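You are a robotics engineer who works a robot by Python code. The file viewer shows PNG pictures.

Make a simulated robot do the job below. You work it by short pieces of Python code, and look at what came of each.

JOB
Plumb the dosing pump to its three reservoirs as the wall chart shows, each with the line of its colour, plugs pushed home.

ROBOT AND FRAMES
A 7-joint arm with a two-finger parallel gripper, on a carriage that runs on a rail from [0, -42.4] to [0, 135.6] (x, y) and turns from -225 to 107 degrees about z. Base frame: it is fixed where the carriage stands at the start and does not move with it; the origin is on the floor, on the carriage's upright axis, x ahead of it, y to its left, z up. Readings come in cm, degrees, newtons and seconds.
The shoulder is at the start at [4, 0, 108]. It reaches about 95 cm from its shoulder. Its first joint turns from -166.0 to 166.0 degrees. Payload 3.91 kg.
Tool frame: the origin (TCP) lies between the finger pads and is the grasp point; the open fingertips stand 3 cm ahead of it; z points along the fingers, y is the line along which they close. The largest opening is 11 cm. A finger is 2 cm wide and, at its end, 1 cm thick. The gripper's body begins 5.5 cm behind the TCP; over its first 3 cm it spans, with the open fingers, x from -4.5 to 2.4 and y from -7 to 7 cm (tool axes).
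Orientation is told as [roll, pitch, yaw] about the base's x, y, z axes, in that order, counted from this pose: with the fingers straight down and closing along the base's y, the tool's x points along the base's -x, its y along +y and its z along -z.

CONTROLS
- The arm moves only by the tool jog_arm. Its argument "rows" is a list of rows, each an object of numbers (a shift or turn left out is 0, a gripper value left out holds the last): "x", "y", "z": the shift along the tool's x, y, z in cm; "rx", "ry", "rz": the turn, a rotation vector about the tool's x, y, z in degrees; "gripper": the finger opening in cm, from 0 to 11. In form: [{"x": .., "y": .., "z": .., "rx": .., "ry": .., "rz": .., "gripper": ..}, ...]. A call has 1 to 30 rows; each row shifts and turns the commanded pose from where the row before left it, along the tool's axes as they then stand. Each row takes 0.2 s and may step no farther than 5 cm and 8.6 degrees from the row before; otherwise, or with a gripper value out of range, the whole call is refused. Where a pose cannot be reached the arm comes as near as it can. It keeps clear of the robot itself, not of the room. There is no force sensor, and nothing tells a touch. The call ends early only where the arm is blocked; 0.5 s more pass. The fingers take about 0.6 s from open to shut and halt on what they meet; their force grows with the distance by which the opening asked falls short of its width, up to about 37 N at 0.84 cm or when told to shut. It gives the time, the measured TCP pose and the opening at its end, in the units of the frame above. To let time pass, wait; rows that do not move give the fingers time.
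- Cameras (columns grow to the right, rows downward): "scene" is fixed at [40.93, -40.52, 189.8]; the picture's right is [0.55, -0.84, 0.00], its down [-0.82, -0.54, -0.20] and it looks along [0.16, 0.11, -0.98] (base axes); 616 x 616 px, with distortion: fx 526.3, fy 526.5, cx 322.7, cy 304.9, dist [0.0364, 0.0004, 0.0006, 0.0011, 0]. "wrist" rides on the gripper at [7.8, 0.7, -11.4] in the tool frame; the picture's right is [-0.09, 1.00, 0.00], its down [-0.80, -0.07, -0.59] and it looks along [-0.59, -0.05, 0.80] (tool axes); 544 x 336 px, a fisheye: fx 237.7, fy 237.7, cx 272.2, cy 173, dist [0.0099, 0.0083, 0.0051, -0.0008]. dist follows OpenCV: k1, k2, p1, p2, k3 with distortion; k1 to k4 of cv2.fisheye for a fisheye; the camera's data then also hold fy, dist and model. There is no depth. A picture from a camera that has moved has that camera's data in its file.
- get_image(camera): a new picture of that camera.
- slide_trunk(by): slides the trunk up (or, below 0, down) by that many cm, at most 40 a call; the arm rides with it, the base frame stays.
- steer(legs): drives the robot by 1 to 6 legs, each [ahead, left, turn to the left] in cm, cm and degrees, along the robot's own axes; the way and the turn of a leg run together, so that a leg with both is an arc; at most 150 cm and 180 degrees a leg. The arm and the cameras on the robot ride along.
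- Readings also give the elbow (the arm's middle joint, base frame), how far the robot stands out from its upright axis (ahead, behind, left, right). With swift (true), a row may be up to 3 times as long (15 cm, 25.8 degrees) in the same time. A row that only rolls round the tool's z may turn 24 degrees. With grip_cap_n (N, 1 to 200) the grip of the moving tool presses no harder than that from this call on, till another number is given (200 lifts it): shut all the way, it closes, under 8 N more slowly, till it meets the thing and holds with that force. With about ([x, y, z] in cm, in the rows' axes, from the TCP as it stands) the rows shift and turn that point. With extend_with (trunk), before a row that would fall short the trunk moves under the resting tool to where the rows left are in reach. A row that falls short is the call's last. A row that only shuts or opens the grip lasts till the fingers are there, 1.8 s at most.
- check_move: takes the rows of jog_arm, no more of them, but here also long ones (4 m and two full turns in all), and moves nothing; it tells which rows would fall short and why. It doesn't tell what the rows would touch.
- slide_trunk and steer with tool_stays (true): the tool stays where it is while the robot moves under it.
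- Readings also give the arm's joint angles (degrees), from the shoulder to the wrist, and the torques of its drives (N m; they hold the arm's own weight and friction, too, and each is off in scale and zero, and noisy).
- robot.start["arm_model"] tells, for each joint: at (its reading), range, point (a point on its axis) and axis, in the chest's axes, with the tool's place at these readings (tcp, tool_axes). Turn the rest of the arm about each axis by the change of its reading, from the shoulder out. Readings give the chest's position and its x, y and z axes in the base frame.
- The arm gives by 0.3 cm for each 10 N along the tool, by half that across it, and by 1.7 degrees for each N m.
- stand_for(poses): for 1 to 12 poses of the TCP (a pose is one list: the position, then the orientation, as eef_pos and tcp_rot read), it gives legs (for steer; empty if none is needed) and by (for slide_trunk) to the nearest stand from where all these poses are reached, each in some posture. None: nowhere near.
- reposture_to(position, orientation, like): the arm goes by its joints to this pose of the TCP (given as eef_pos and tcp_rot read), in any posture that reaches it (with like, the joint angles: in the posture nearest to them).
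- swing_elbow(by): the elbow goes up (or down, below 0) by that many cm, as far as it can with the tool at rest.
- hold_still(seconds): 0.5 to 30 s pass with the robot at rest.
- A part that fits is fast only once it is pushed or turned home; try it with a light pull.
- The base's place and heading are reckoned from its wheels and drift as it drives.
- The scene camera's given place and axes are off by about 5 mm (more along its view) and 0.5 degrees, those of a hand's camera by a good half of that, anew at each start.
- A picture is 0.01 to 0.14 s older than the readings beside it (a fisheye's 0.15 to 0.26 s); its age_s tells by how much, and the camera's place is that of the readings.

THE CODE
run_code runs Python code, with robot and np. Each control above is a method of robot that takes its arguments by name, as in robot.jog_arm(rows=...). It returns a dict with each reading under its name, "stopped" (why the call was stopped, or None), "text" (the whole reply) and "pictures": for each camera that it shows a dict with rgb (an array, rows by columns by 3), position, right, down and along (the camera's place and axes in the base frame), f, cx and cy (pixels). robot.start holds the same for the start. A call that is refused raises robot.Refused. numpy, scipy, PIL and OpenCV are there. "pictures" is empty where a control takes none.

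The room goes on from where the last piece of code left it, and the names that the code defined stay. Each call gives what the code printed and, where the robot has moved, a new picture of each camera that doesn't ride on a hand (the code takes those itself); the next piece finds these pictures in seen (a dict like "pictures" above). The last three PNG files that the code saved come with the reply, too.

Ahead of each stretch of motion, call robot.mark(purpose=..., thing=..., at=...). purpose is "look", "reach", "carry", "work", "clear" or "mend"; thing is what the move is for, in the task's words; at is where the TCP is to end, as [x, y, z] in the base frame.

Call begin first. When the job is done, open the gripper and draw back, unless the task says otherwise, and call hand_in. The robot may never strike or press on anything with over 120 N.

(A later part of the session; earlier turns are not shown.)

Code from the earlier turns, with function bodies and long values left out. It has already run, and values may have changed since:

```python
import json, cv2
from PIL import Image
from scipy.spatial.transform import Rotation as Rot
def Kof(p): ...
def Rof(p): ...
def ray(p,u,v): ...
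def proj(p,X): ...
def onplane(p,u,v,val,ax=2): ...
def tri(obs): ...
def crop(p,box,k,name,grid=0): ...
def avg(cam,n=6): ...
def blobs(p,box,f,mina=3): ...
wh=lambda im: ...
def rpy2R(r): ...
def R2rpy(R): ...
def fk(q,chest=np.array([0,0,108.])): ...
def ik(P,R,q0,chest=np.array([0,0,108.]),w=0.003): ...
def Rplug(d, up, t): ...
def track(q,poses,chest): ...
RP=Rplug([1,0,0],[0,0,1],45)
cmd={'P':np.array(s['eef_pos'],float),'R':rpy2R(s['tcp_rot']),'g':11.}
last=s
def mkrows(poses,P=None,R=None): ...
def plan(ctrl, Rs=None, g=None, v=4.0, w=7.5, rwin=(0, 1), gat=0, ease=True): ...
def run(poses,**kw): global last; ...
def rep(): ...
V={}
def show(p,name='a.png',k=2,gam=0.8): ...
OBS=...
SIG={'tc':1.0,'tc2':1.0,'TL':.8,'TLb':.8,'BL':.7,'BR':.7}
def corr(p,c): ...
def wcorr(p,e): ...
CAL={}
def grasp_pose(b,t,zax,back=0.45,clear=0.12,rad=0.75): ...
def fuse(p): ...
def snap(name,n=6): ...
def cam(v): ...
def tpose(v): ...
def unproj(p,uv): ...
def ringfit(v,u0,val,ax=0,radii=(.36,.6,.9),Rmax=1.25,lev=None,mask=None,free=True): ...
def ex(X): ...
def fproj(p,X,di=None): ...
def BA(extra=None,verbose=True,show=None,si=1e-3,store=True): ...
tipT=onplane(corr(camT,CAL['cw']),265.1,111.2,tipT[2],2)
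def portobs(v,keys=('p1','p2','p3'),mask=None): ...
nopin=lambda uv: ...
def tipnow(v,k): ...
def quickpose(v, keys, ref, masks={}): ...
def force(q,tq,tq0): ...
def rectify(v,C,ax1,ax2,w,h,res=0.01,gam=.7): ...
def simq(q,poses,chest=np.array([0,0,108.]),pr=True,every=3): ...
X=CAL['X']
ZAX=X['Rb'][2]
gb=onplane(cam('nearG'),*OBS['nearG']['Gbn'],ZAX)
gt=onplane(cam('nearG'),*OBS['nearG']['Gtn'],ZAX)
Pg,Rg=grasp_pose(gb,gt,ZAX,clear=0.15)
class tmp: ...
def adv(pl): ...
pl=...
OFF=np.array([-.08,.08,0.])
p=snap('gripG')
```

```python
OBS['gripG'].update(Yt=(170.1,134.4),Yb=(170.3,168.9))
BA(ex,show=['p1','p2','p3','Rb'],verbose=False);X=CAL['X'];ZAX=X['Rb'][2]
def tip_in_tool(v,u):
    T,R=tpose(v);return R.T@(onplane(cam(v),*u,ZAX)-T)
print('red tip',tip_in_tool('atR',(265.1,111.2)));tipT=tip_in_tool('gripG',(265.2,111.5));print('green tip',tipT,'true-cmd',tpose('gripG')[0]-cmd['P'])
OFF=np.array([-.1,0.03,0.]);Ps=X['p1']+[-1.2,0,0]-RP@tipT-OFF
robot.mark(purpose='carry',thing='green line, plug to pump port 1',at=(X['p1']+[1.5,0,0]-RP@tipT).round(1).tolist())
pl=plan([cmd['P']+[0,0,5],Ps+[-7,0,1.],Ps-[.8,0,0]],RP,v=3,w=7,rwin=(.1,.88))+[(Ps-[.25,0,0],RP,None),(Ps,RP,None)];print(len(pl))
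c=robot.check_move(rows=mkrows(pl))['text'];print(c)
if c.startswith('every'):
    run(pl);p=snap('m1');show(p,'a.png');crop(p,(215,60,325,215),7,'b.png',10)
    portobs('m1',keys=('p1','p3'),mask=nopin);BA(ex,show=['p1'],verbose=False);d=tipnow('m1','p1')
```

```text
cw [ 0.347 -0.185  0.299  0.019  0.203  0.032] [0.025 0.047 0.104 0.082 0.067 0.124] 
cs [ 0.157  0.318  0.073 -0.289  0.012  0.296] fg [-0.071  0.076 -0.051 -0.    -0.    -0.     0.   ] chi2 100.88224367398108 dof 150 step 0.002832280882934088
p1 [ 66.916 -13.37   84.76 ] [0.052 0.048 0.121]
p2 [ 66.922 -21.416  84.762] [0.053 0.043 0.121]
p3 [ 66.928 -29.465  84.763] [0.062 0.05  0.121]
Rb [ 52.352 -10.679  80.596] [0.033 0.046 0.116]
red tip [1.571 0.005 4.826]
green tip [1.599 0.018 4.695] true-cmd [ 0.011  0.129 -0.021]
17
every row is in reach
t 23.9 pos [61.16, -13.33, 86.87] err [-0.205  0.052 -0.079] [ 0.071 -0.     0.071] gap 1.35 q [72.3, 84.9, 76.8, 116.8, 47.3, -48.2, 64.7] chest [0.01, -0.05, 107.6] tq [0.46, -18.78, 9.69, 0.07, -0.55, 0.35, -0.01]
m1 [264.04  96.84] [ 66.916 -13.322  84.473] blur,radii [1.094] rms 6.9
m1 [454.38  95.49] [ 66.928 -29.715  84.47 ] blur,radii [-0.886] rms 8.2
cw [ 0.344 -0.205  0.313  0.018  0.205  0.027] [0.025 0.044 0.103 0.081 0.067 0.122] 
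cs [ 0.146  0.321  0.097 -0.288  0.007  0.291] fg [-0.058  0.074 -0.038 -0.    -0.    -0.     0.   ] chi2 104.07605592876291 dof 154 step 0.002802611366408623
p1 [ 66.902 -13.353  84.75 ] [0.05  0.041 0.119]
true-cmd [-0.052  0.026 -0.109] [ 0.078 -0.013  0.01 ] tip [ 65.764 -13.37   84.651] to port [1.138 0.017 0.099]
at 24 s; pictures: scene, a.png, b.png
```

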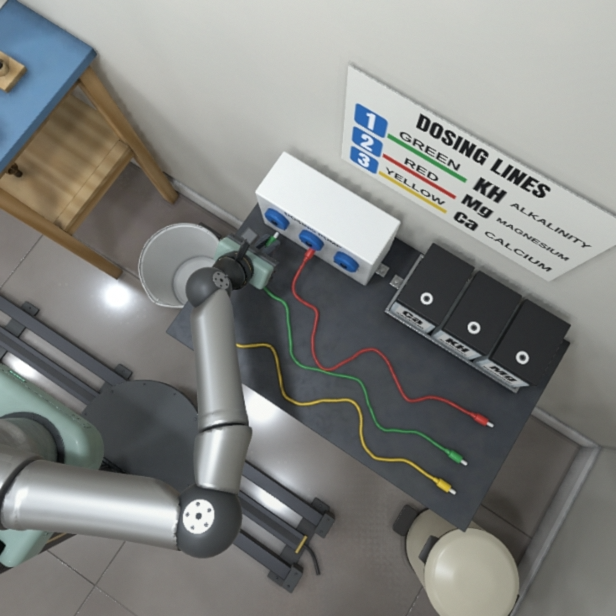

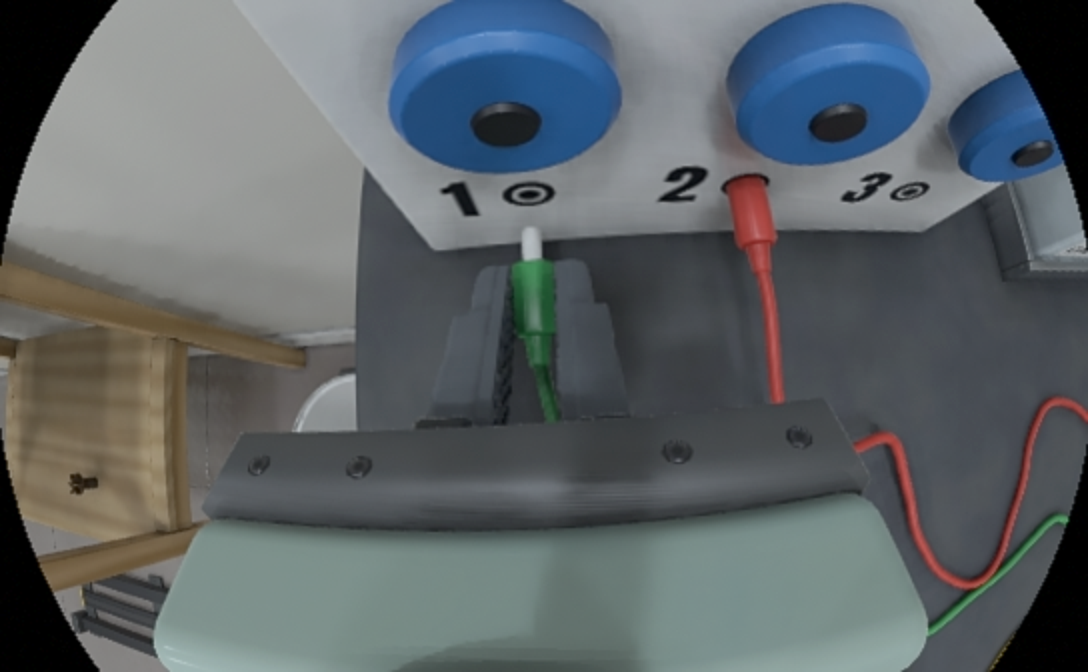

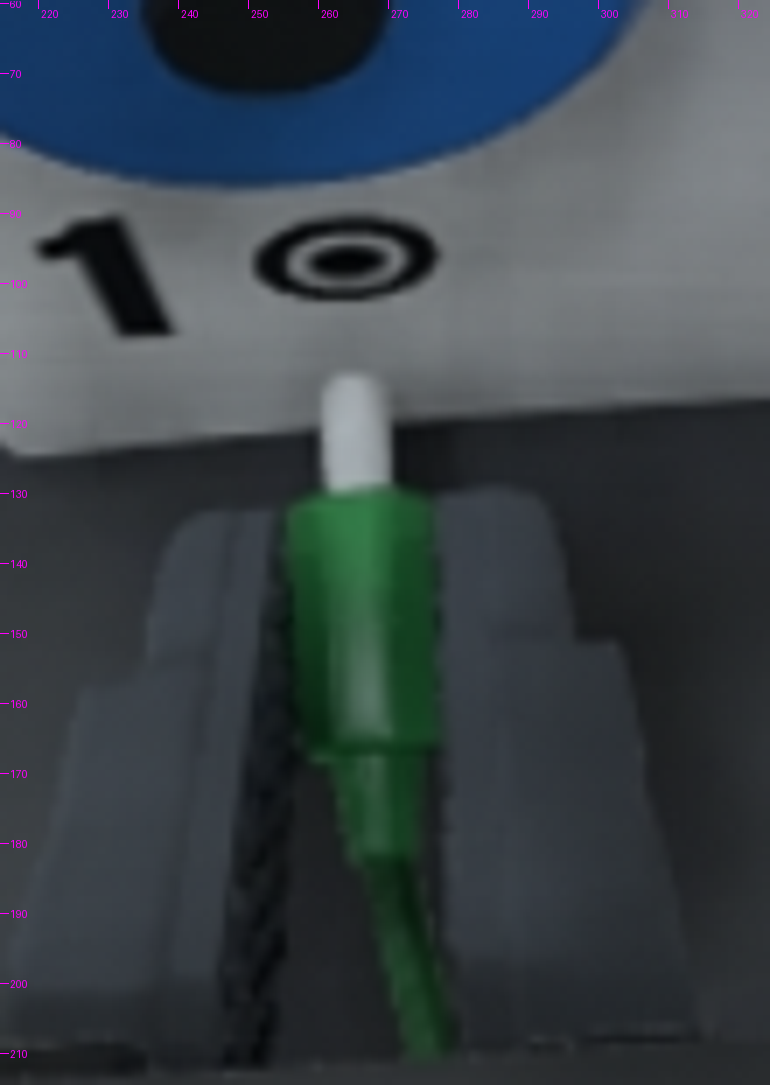

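```python
def strip(v):
    p=V[v];return np.array(Image.fromarray((255*(p['rgb']/255.)**.7).astype(np.uint8)).crop((250,104,284,190)).resize((34*10,86*10),Image.BICUBIC))
im=np.hstack([strip(v) for v in ('gripR','so2','gripG','m1')]).copy()
for y in range(0,860,50): im[y,::4]=(255,0,255)
Image.fromarray(im).save('a.png')
for v in ('gripR','so2','gripG','m1'):
    g=V[v]['rgb'].astype(float);print(v,g[108:117,264:267].mean((1,2)).round(0),g[125:133,265:268,2].mean(1).round(0),g[161:171,266:271].max(2).mean(1).round(0))
```

```text
gripR [ 70.  68.  66.  94. 164. 207. 207. 204. 204.] [195. 195. 190. 156. 104.  88.  96. 101.] [111. 106.  98.  81.  91. 102. 106. 103. 103. 105.]
so2 [ 49.  49.  48.  81. 147. 187. 187. 186. 186.] [184. 185. 177. 122.  74.  54.  52.  54.] [119. 115. 102.  82.  77.  84.  92.  90.  88.  89.]
gripG [ 75.  74.  71.  75. 138. 195. 211. 209. 208.] [200. 200. 201. 198. 137. 107. 108. 111.] [91. 89. 85. 79. 63. 66. 80. 88. 84. 84.]
m1 [113. 113. 111. 111. 112. 133. 159. 165. 167.] [172. 172. 172. 170. 135.  96.  72.  70.] [102. 100.  99.  93.  77.  62.  62.  80.  79.  78.]
at 24 s; pictures: a.png
```

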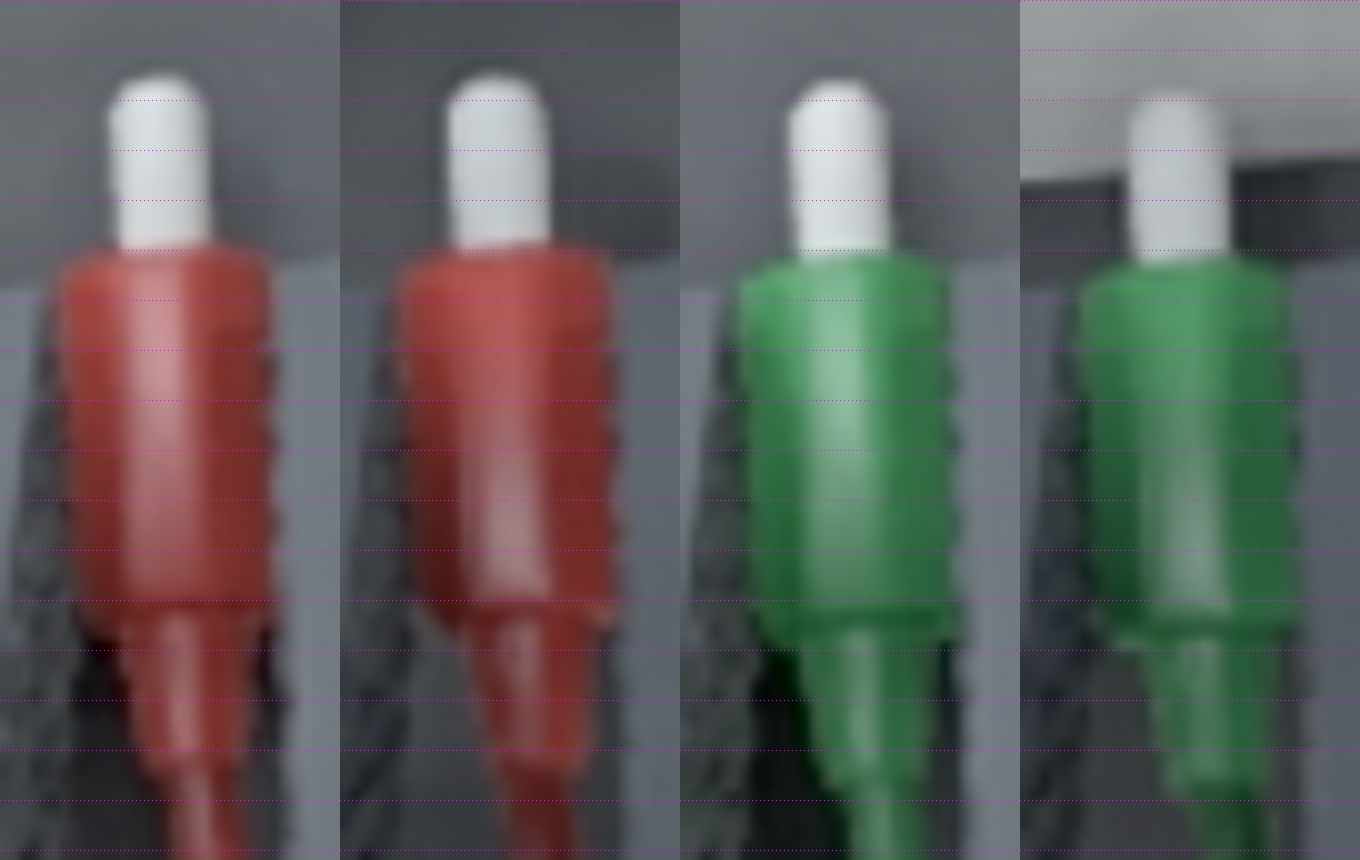

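```python
tipT=tipT-0.06*np.array([.707,0,.707]);d=tipnow('m1','p1');P0=cmd['P']+d;tq0=last['joint torques']
robot.mark(purpose='work',thing='green line, push plug home in pump port 1',at=(P0+[1.5,0,0]).round(1).tolist())
def lag(dirn): return float((cmd['P']-np.array(last['eef_pos']))@np.array(dirn))
run([(P0+[x,0,0],RP,None) for x in (-.7,-.25,.1,.45,.8)]);print('lag',lag([1,0,0]),'F',force(last['joint angles'],last['joint torques'],tq0))
if lag([1,0,0])<0.42:
    run([(P0+[x,0,0],RP,None) for x in (1.15,1.45,1.7,1.85,1.85)]);print('F',force(last['joint angles'],last['joint torques'],tq0))
p=snap('h1');crop(p,(215,60,325,215),7,'b.png',10);show(p,'a.png')
```

```text
true-cmd [-0.052  0.026 -0.109] [ 0.078 -0.013  0.01 ] tip [ 65.704 -13.37   84.651] to port [1.198 0.017 0.099]
t 25.4 pos [63.24, -13.42, 87.05] err [-0.123 -0.054  0.002] [ 0.071 -0.2    0.071] gap 1.35 q [69.8, 84.6, 76.7, 113.2, 48.8, -47.2, 63.7] chest [-0.01, -0.05, 107.6] tq [-0.36, -18.36, 9.27, -0.46, -0.53, 0.56, 0.0]
lag 0.12273111506373624 F [ 2.981  0.689 -2.319]
t 26.5 pos [64.01, -13.27, 87.2] err [-0.403  0.096  0.152] [ 0.001  0.3   -0.2  ] gap 1.35 q [68.6, 84.2, 76.5, 111.6, 50.2, -46.9, 63.1] chest [0.03, 0.05, 107.65] tq [-1.67, -19.47, 11.08, -2.15, -1.3, 1.47, -0.1]
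F [10.953  1.733 -2.238]
at 27 s; pictures: scene, b.png, a.png
```

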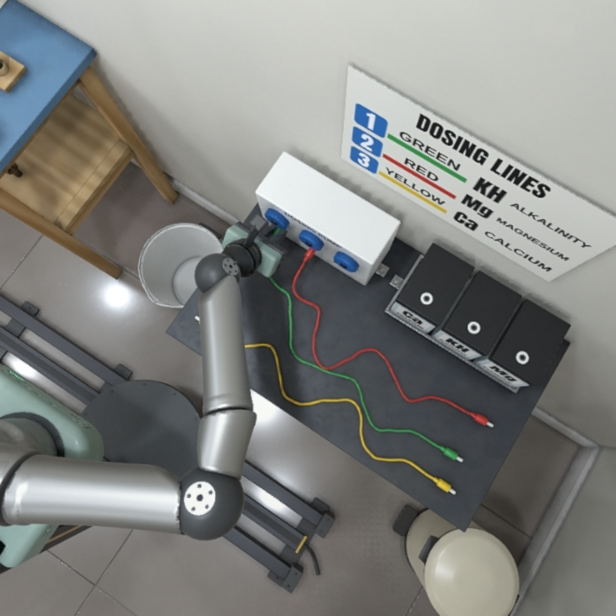

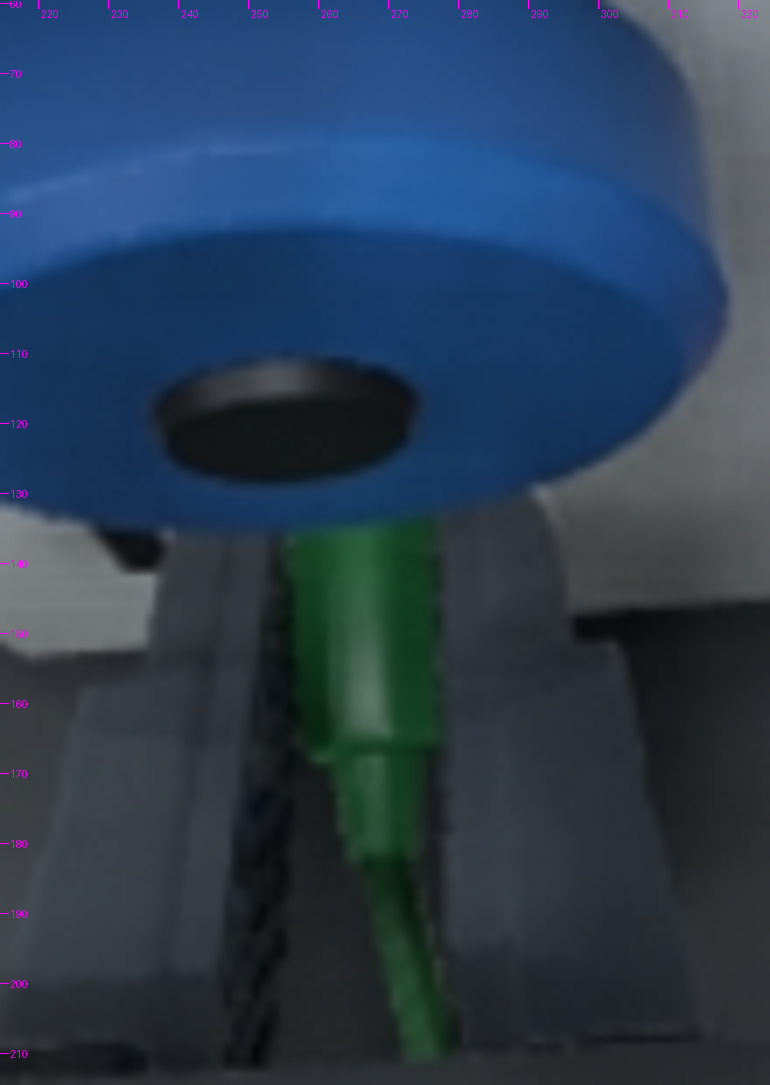

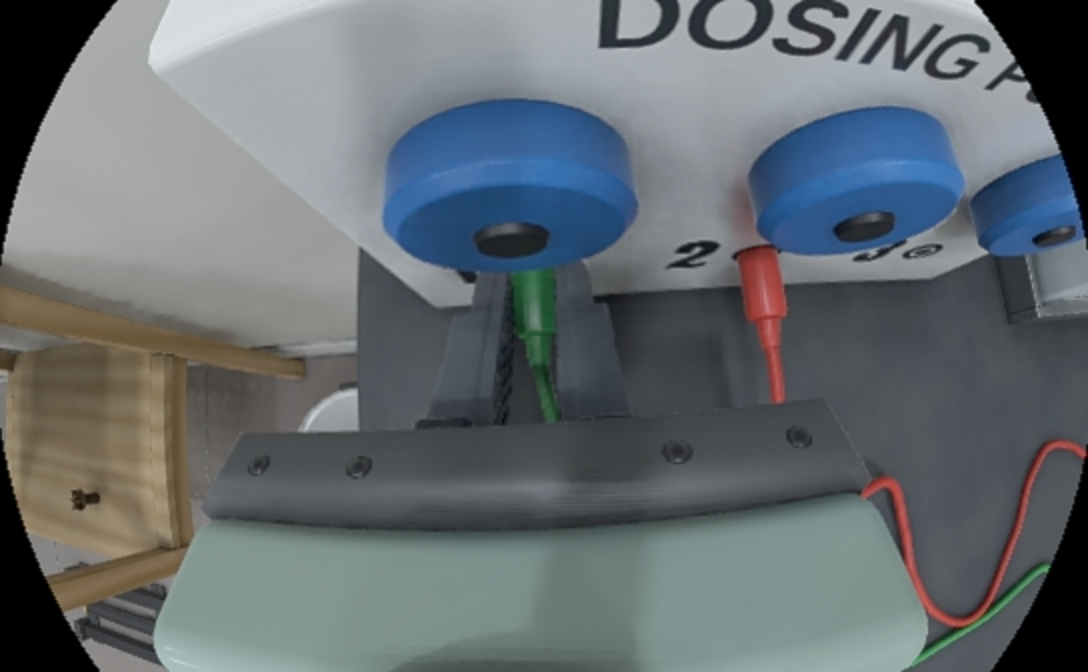

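```python
robot.mark(purpose='work',thing='green line, light pull on plug in pump port 1',at=(P0+[1.1,0,0]).round(1).tolist())
run([(P0+[x,0,0],RP,None) for x in (1.55,1.3,1.1,1.1)]);print('F',force(last['joint angles'],last['joint torques'],tq0))
p=snap('u1');crop(p,(215,60,325,215),7,'b.png',10)
def shift(a,b,box):
    A=V[a]['rgb'][box[1]:box[3],box[0]:box[2]].mean(2).astype(np.float32);B=V[b]['rgb'][box[1]:box[3],box[0]:box[2]].mean(2).astype(np.float32)
    W=np.eye(2,3,dtype=np.float32);cc,W=cv2.findTransformECC(A,B,W,cv2.MOTION_TRANSLATION,(3,100,1e-6),None,1);return W[:,2].round(2),round(cc,3)
print('red plug in picture',shift('h1','u1',(362,124,400,178)),'held plug',shift('h1','u1',(256,150,280,186)))
```

```text
t 27.4 pos [63.97, -13.28, 87.15] err [0.307 0.086 0.102] [ 0.  -0.6  0. ] gap 1.35 q [69.1, 84.6, 76.6, 112.2, 48.5, -46.7, 63.8] chest [0.03, 0.05, 107.66] tq [0.67, -17.63, 7.54, 1.86, 0.52, 0.03, -0.03]
F [-6.261  1.213 -1.93 ]
red plug in picture (array([0.08, 0.19], dtype=float32), 0.988) held plug (array([0.02, 0.02], dtype=float32), 0.997)
at 27 s; pictures: scene, b.png
```

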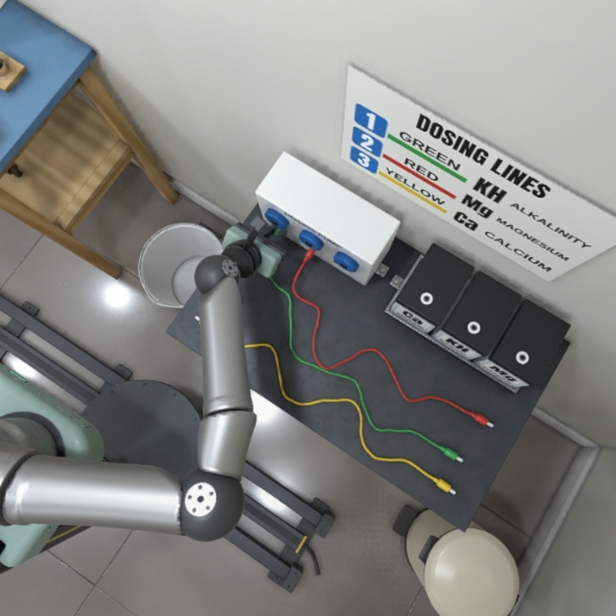

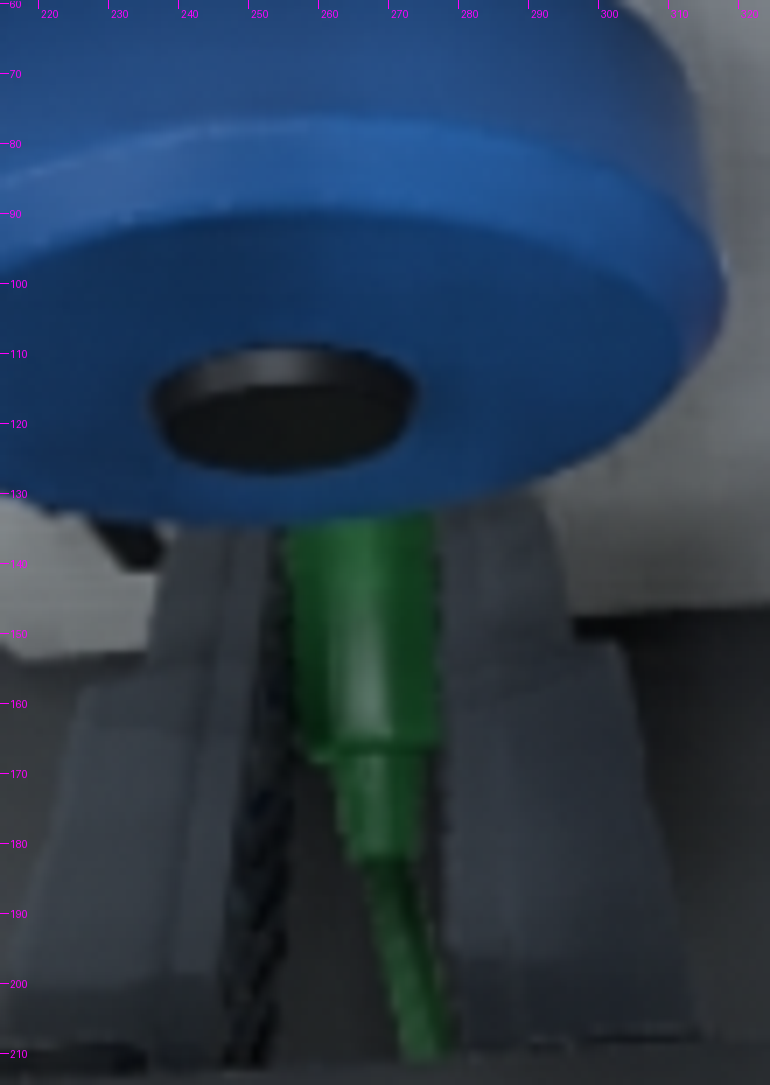

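```python
robot.mark(purpose='clear',thing='green line, plug in pump port 1',at=(cmd['P']-3*RP[:,2]).round(1).tolist())
X=CAL['X'];ZAX=X['Rb'][2]
run([(P0+[1.35,0,0],RP,2.8),(P0+[1.35,0,0],RP,2.8)]+[(P0+[1.35,0,0]-a*RP[:,2],RP,None) for a in (1.,3.)])
Pg,Rg=grasp_pose(X['Yb'],X['Yt'],ZAX,clear=0.15);print(Pg,R2rpy(Rg))
robot.mark(purpose='reach',thing='yellow line, pump-end plug',at=Pg.round(1).tolist())
pl=plan([cmd['P']-5*RP[:,2],Pg+[0,0,9],Pg+[0,0,2.2]],Rg,v=3.5,w=8,rwin=(0,.9));print(len(pl));simq(last['joint angles'],pl,every=5)
c=robot.check_move(rows=mkrows(pl))['text'];print(c)
if c.startswith('every'):
    run(pl);p=snap('nearY');show(p,'a.png');crop(p,(215,90,325,215),8,'b.png',10)
    print({k:proj(cam('nearY'),X[k])[0].round(1).tolist() for k in ('Yb','Yt','p1','tc','BL')})
```

```text
t 28.7 pos [61.89, -13.46, 89.12] err [ 0.099 -0.094 -0.049] [ 0.071 -0.    -0.029] gap 2.84 q [71.7, 82.5, 78.4, 116.1, 51.2, -48.1, 63.6] chest [0.01, -0.03, 107.71] tq [0.32, -19.05, 9.65, -0.56, -0.37, 0.48, -0.1]
[ 41.872 -12.472  82.813] [  0.     45.    -90.223]
13
0 [ 73.  81.  78. 117.  54. -44.  59.] 0.0 [ 18. -35. 113.]
5 [ 88.  87.  84. 119. 105. -40. -21.] 0.0 [  9. -38. 110.]
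10 [ 91.  98.  88. 114. 122. -70. -67.] 0.0 [  7. -38. 103.]
12 [ 91. 100.  85. 113. 121. -73. -74.] 0.0 [  7. -37. 101.]
every row is in reach
t 31.7 pos [41.84, -12.42, 84.67] err [-0.032  0.052 -0.343] [0.001 0.212 0.035] gap 2.84 q [90.4, 96.5, 81.2, 113.0, 124.3, -69.5, -76.6] chest [0.07, -0.15, 108.16] tq [1.14, -18.09, 9.11, 1.94, 0.9, 0.16, -0.02]
{'Yb': [269.8, 154.7], 'Yt': [267.8, 122.0], 'p1': [547.1, 160.4], 'tc': [199.8, 96.2], 'BL': [502.3, 124.0]}
at 32 s; pictures: scene, a.png, b.png
```

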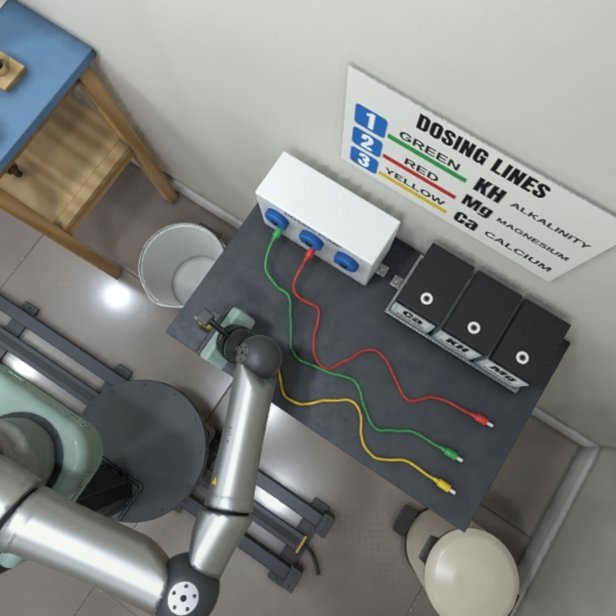

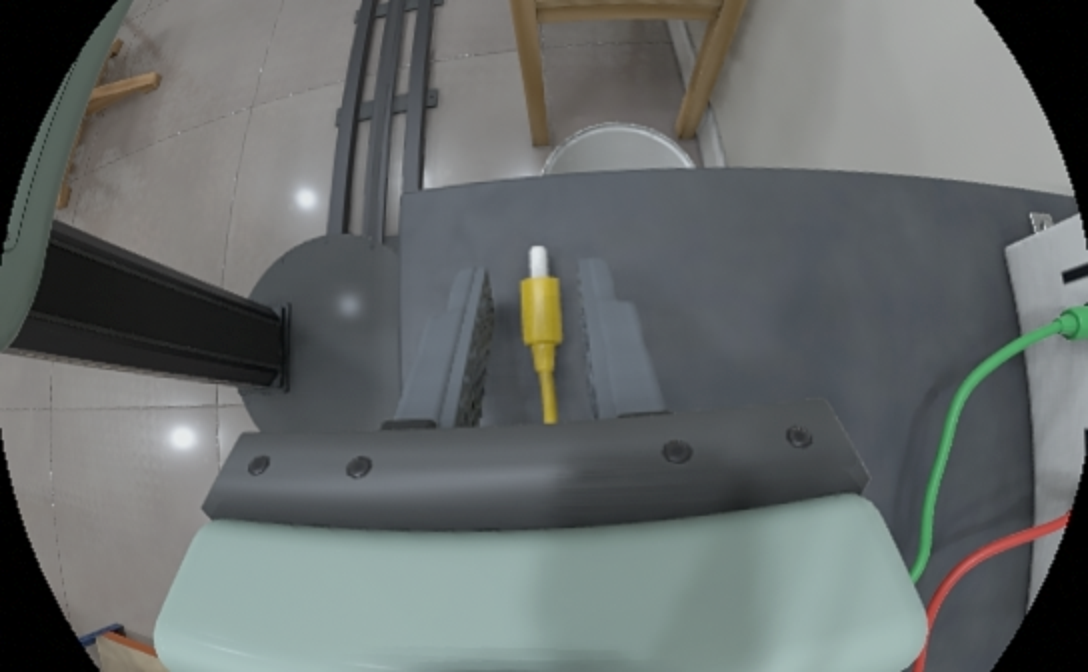

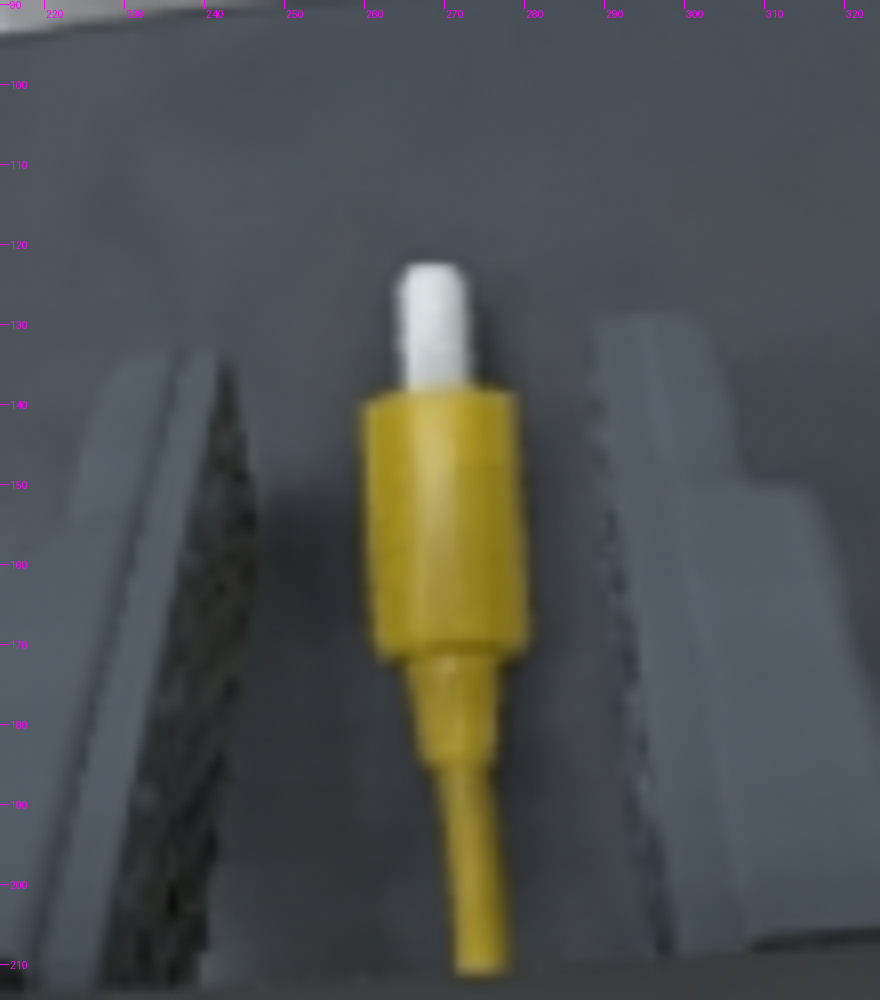

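```python
OBS['nearY']=dict(Yt=(268.3,122.2),Yb=(270.1,155.0),tc=(200.3,96.5),BL=(502.3,123.3))
BA(ex,show=['Yb','Yt'],verbose=False);X=CAL['X'];ZAX=X['Rb'][2]
OFF=tpose('nearY')[0]-cmd['P'];print(OFF);OFF=np.array([OFF[0],OFF[1],0.6*OFF[2]])
Pg,Rg=grasp_pose(X['Yb'],X['Yt'],ZAX,clear=0.15)
run([(Pg-OFF+[0,0,1.1],Rg,None),(Pg-OFF+[0,0,.3],Rg,None),(Pg-OFF,Rg,None),(Pg-OFF,Rg,None),(Pg-OFF,Rg,0.)])
p=snap('gripY');crop(p,(215,80,325,215),8,'b.png',10);show(p,'a.png');print(p['T']-cmd['P'])
```

```text
cw [ 0.344 -0.207  0.321  0.016  0.206  0.023] [0.024 0.044 0.102 0.08  0.066 0.115] 
cs [ 0.139  0.334  0.106 -0.279  0.013  0.285] fg [-0.06   0.074 -0.035 -0.    -0.    -0.     0.   ] chi2 106.07433224856553 dof 162 step 0.0028640482211752527
Yb [ 41.881 -10.611  80.555] [0.037 0.049 0.113]
Yt [41.901 -8.011 80.611] [0.039 0.053 0.114]
[-0.059  0.114 -0.359]
t 33.1 pos [42.08, -12.41, 82.88] err [ 0.154  0.18  -0.143] [-0.1    0.001  0.137] gap 1.35 q [90.0, 98.3, 79.9, 111.6, 122.5, -69.3, -77.5] chest [-0.07, -0.03, 108.08] tq [0.71, -16.52, 7.58, 2.31, 0.62, -0.02, -0.06]
[ 0.231  0.115 -0.145]
at 33 s; pictures: scene, b.png, a.png
```

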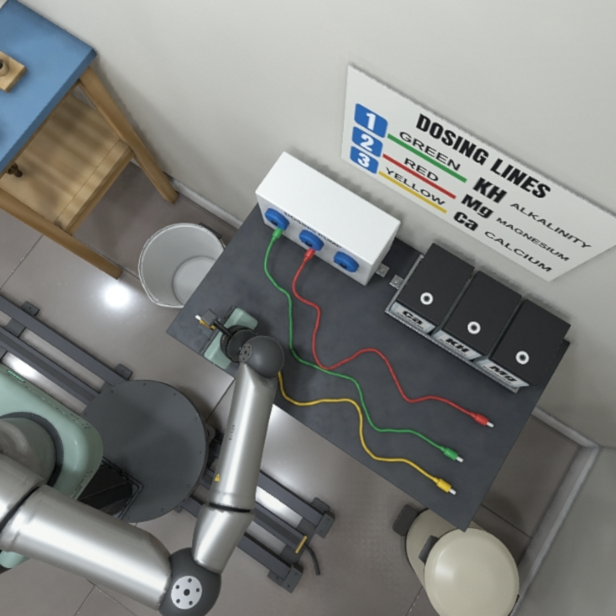

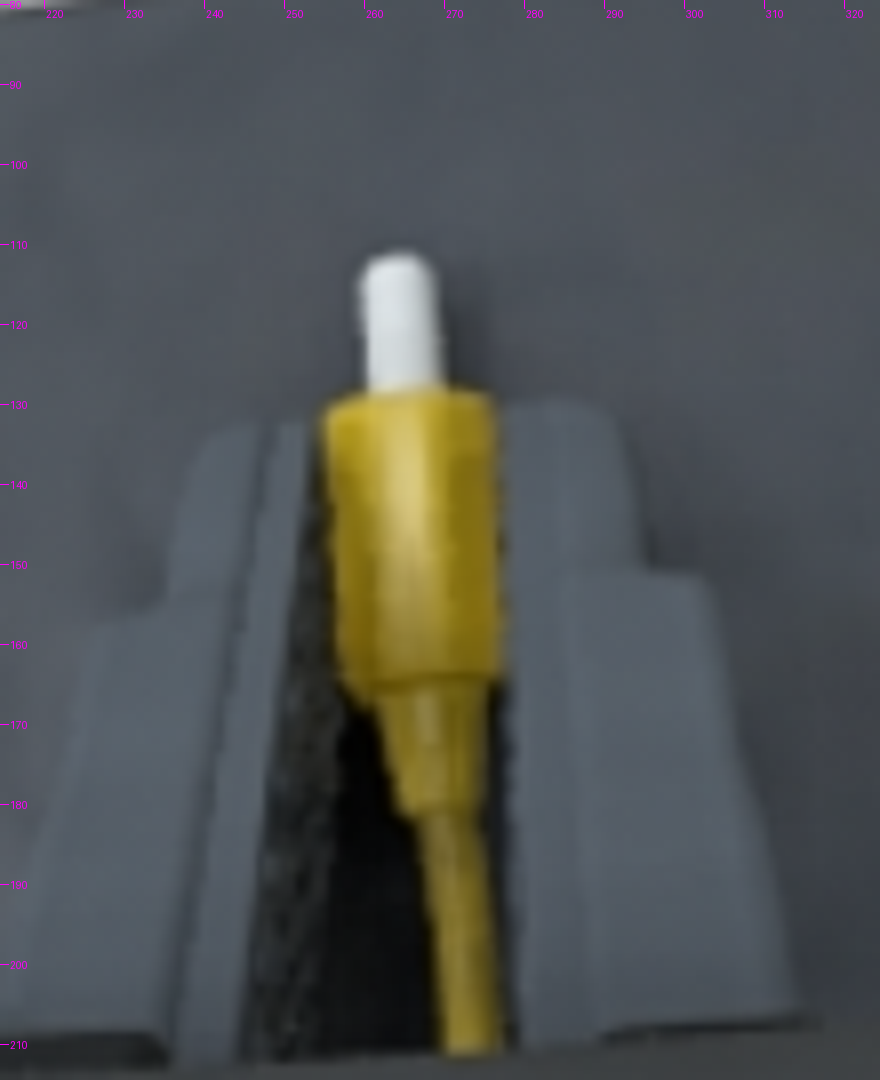

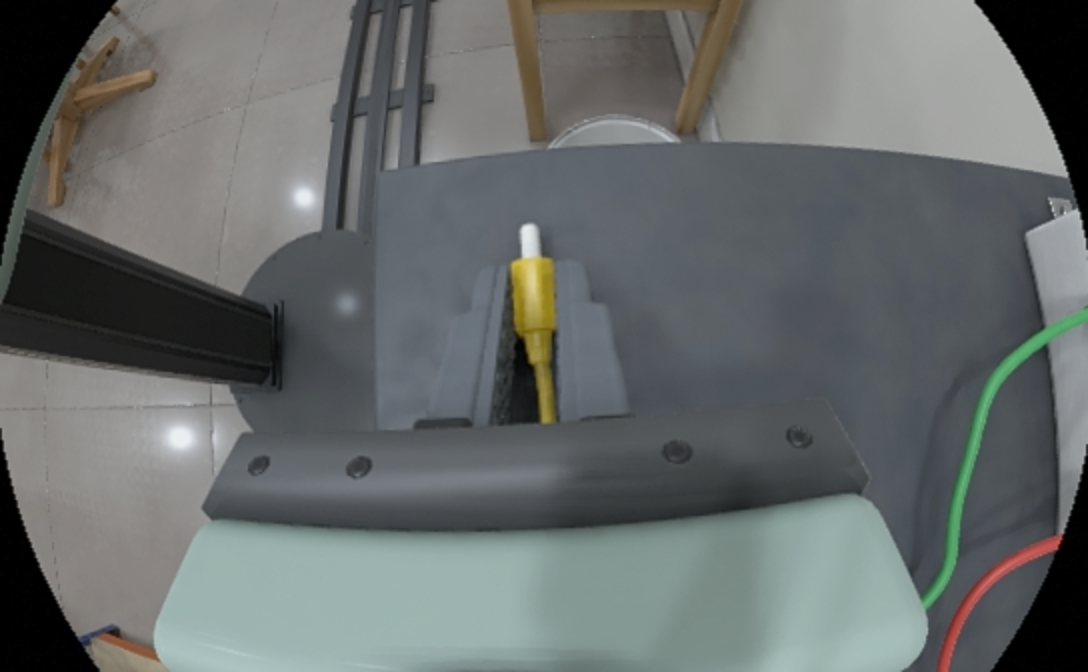

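```python
tipT=tip_in_tool('gripY',(264.1,111.0));print(tipT)
OFF=np.array([-.05,0.03,-.08]);Ps=X['p3']+[-1.2,0,0]-RP@tipT-OFF
RP3=Rot.from_euler('z',-1.0,degrees=True).as_matrix()@RP
Ps=X['p3']+[-1.2,0,0]-RP3@tipT-OFF
robot.mark(purpose='carry',thing='yellow line, plug to pump port 3',at=(X['p3']+[1.5,0,0]-RP3@tipT).round(1).tolist())
pl=plan([cmd['P']+[0,0,8],Ps+[-11,0,2.5],Ps-[.8,0,0]],RP3,v=3,w=7,rwin=(.1,.88))+[(Ps-[.25,0,0],RP3,None),(Ps,RP3,None)];print(len(pl));simq(last['joint angles'],pl,every=5)
c=robot.check_move(rows=mkrows(pl))['text'];print(c)
if c.startswith('every'):
    run(pl);p=snap('m3');show(p,'a.png');crop(p,(215,60,325,215),7,'b.png',10)
    portobs('m3',keys=('p3',),mask=nopin)
    print({k:proj(cam('m3'),X[k])[0].round(1).tolist() for k in ('h1','h2','h3','BL','BR')})
    Image.fromarray(np.hstack([strip(v) for v in ('gripY','m3')])).save('c.png')
```

```text
[ 1.602 -0.066  4.846]
19
0 [ 90.  97.  82. 112. 124. -70. -77.] 0.0 [  7. -38. 103.]
5 [ 97.  92.  84. 113. 122. -55. -56.] 0.0 [  3. -38. 106.]
10 [ 96.  81.  77. 113. 108. -31. -21.] 0.0 [  4. -38. 113.]
15 [ 85.  81.  74. 107.  66. -32.  39.] 0.0 [ 11. -37. 113.]
18 [ 82.  82.  74. 103.  67. -32.  38.] 0.0 [ 13. -37. 112.]
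every row is in reach
t 37.3 pos [61.26, -29.22, 87.2] err [0.05  0.243 0.08 ] [ 0.071 -0.001  0.071] gap 1.35 q [78.8, 74.3, 66.1, 102.7, 67.8, -24.1, 44.9] chest [-0.07, -0.08, 107.93] tq [0.25, -21.01, 9.04, -2.01, -0.06, 0.65, -0.08]
m3 [264.29  98.38] [ 66.92  -29.387  84.688] blur,radii [0.979] rms 10.3
{'h1': [32.6, 122.9], 'h2': [110.0, 95.1], 'h3': [254.3, 65.0], 'BL': [91.7, 147.1], 'BR': [322.6, 115.7]}
at 37 s; pictures: scene, a.png, b.png, c.png
```

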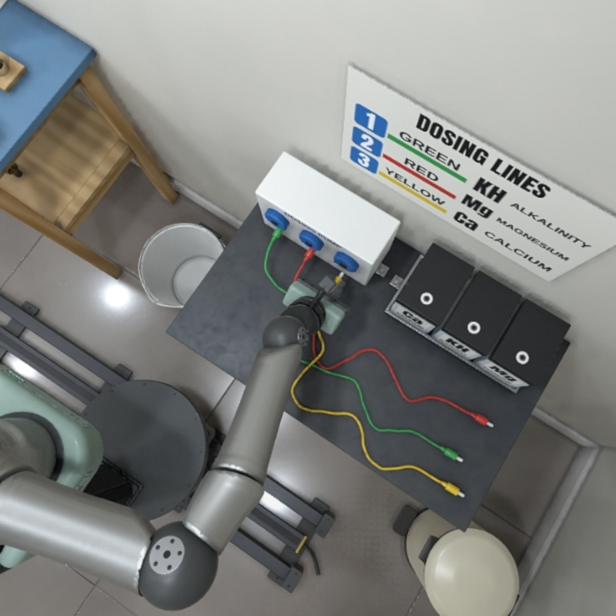

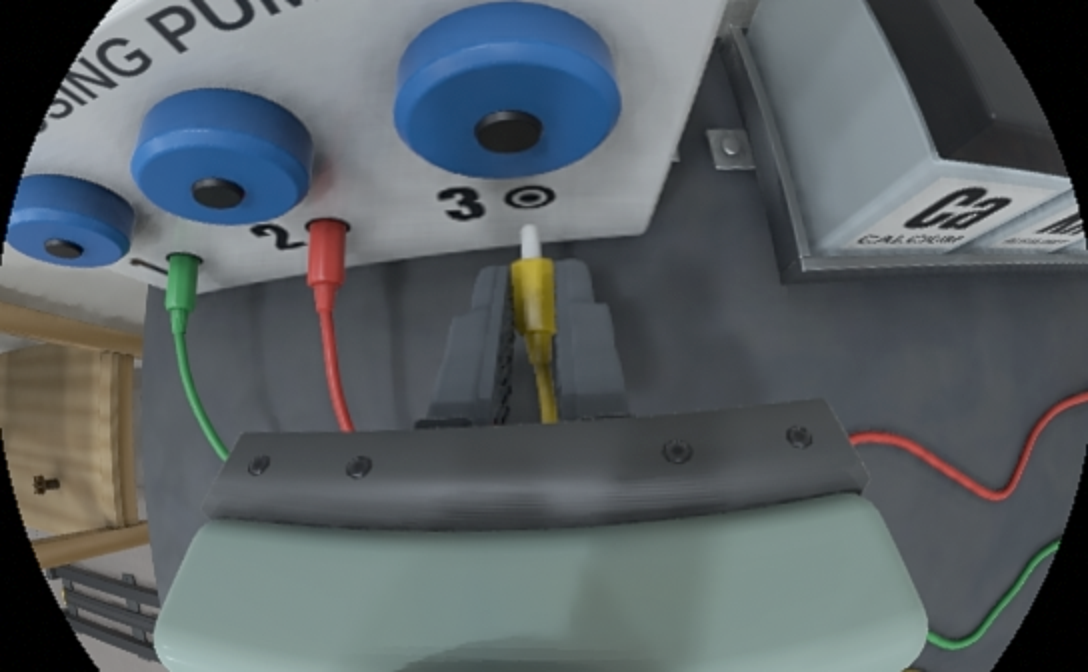

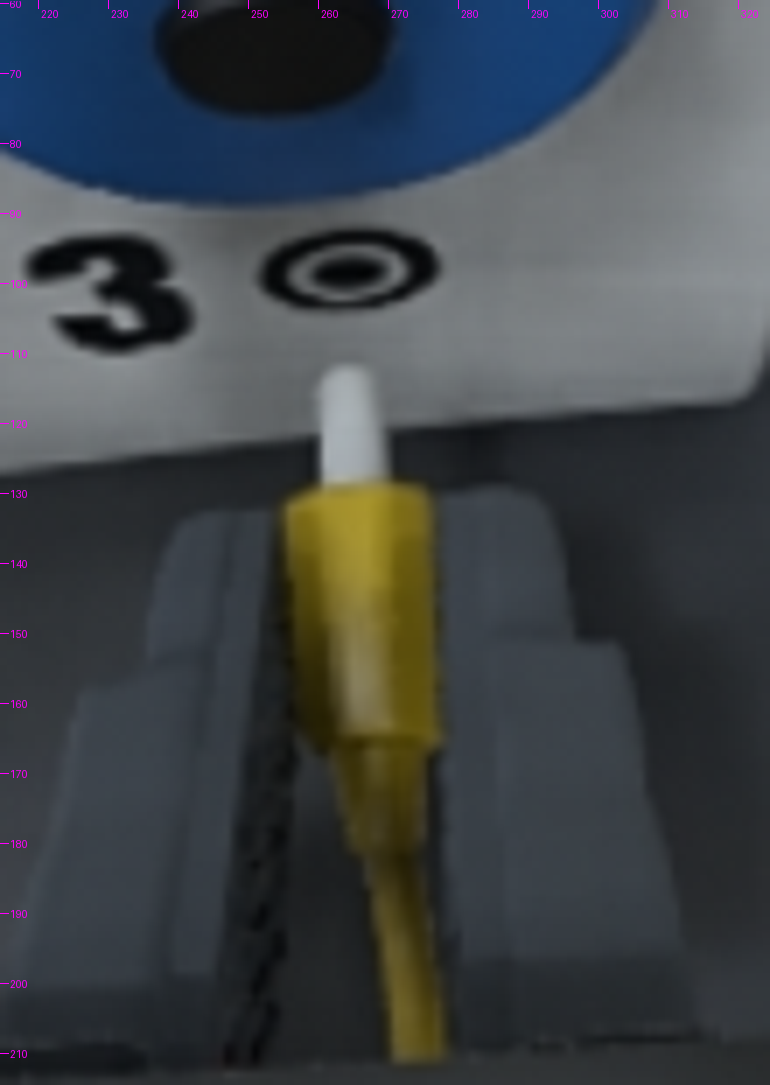

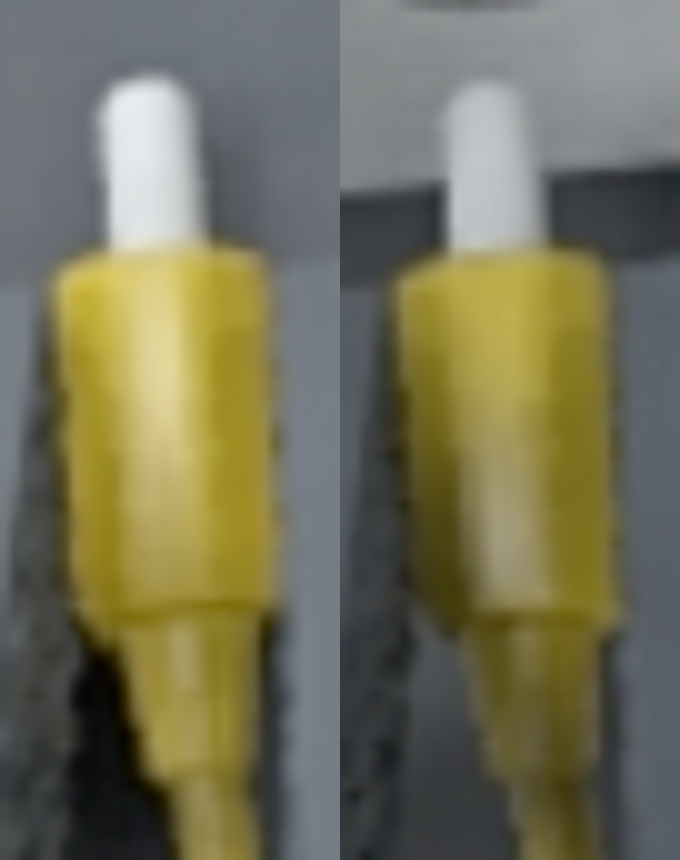

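```python
def dotc(v,u,r=24):
    im=V[v]['rgb'].astype(float);x0,y0=max(0,int(u[0])-r),max(0,int(u[1])-r);sub=im[y0:int(u[1])+r,x0:int(u[0])+r]
    big=cv2.resize(sub,None,fx=4,fy=4,interpolation=cv2.INTER_LINEAR);m=((big[...,2]-big[...,0])<32).astype(np.uint8)
    n,l,st,c=cv2.connectedComponentsWithStats(m);i=l[int((u[1]-y0)*4),int((u[0]-x0)*4)];return ((c[i][0]+.5)/4-.5+x0,(c[i][1]+.5)/4-.5+y0)
for v in ('so2','m2','m1','m3'):
    for k in ('h1','h2','h3'):
        u=proj(cam(v),CAL['X'][k])[0]
        c=dotc(v,u);print(v,k,u.round(1),np.round(c,1))
        if np.hypot(*(u-c))<3: OBS[v][k]=c
SIG.update(h1=.4,h2=.4,h3=.4)
BA(ex,show=['p3'],verbose=False);tipT=tipT-.03*np.array([.707,0,.707]);d=tipnow('m3','p3')
if abs(d[1])<.25 and abs(d[2])<.3:
    P0=cmd['P']+d;tq0=last['joint torques']
    robot.mark(purpose='work',thing='yellow line, push plug home in pump port 3',at=(P0+[1.5,0,0]).round(1).tolist())
    run([(P0+[x,0,0],RP3,None) for x in (-.65,-.25,.1,.45,.8)]);print('lag',lag([1,0,0]),'F',force(last['joint angles'],last['joint torques'],tq0))
    if lag([1,0,0])<0.42:
        run([(P0+[x,0,0],RP3,None) for x in (1.15,1.45,1.7,1.9,1.9)]);print('F',force(last['joint angles'],last['joint torques'],tq0))
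    p=snap('h3');crop(p,(215,60,325,215),7,'b.png',10);show(p,'a.png')
```

```text
so2 h1 [115.1  54.4] [115.1  54.6]
so2 h2 [251.2  24. ] [251.  24.]
so2 h3 [401.4  25. ] [401.8  25.1]
m2 h1 [106.6 104.9] [106.6 105.2]
m2 h2 [254.7  78.1] [254.3  78.3]
m2 h3 [419.5  76.4] [420.   76.7]
m1 h1 [252.5  62.2] [252.4  61.9]
m1 h2 [418.9  61. ] [419.   61.2]
m1 h3 [515.6  76.2] [516.1  76.6]
m3 h1 [ 32.6 122.9] [ 31.3 124.2]
m3 h2 [110.   95.1] [108.6  96.3]
m3 h3 [254.3  65. ] [254.1  65.7]
cw [ 0.333 -0.228  0.31  -0.011  0.239  0.034] [0.022 0.043 0.102 0.078 0.06  0.105] 
cs [ 0.115  0.351  0.121 -0.265  0.017  0.284] fg [-0.044  0.074 -0.032 -0.    -0.     0.     0.   ] chi2 109.1307685181985 dof 182 step 0.002933056642357659
p3 [ 66.912 -29.429  84.781] [0.052 0.04  0.115]
true-cmd [0.067 0.122 0.07 ] [0.077 0.006 0.022] tip [ 65.807 -29.349  84.896] to port [ 1.105 -0.08  -0.114]
t 38.6 pos [63.15, -29.4, 86.98] err [ 0.035  0.143 -0.026] [ 0.283 -0.005  0.383] gap 1.35 q [75.8, 74.3, 64.9, 98.9, 71.4, -23.0, 42.1] chest [-0.08, -0.06, 107.93] tq [1.2, -21.91, 9.04, -4.1, -0.44, 0.6, 0.01]
lag -0.034742571108132836 F [ 3.577 -3.064 -0.346]
t 39.7 pos [63.74, -29.41, 86.96] err [-0.475  0.133 -0.046] [0.288 0.296 0.482] gap 1.35 q [74.8, 74.8, 65.1, 97.4, 73.4, -23.6, 40.2] chest [-0.06, 0.02, 107.91] tq [-0.59, -22.18, 10.36, -5.14, -0.62, 1.36, -0.08]
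F [ 9.577 -3.065 -1.011]
at 40 s; pictures: scene, b.png, a.png
```

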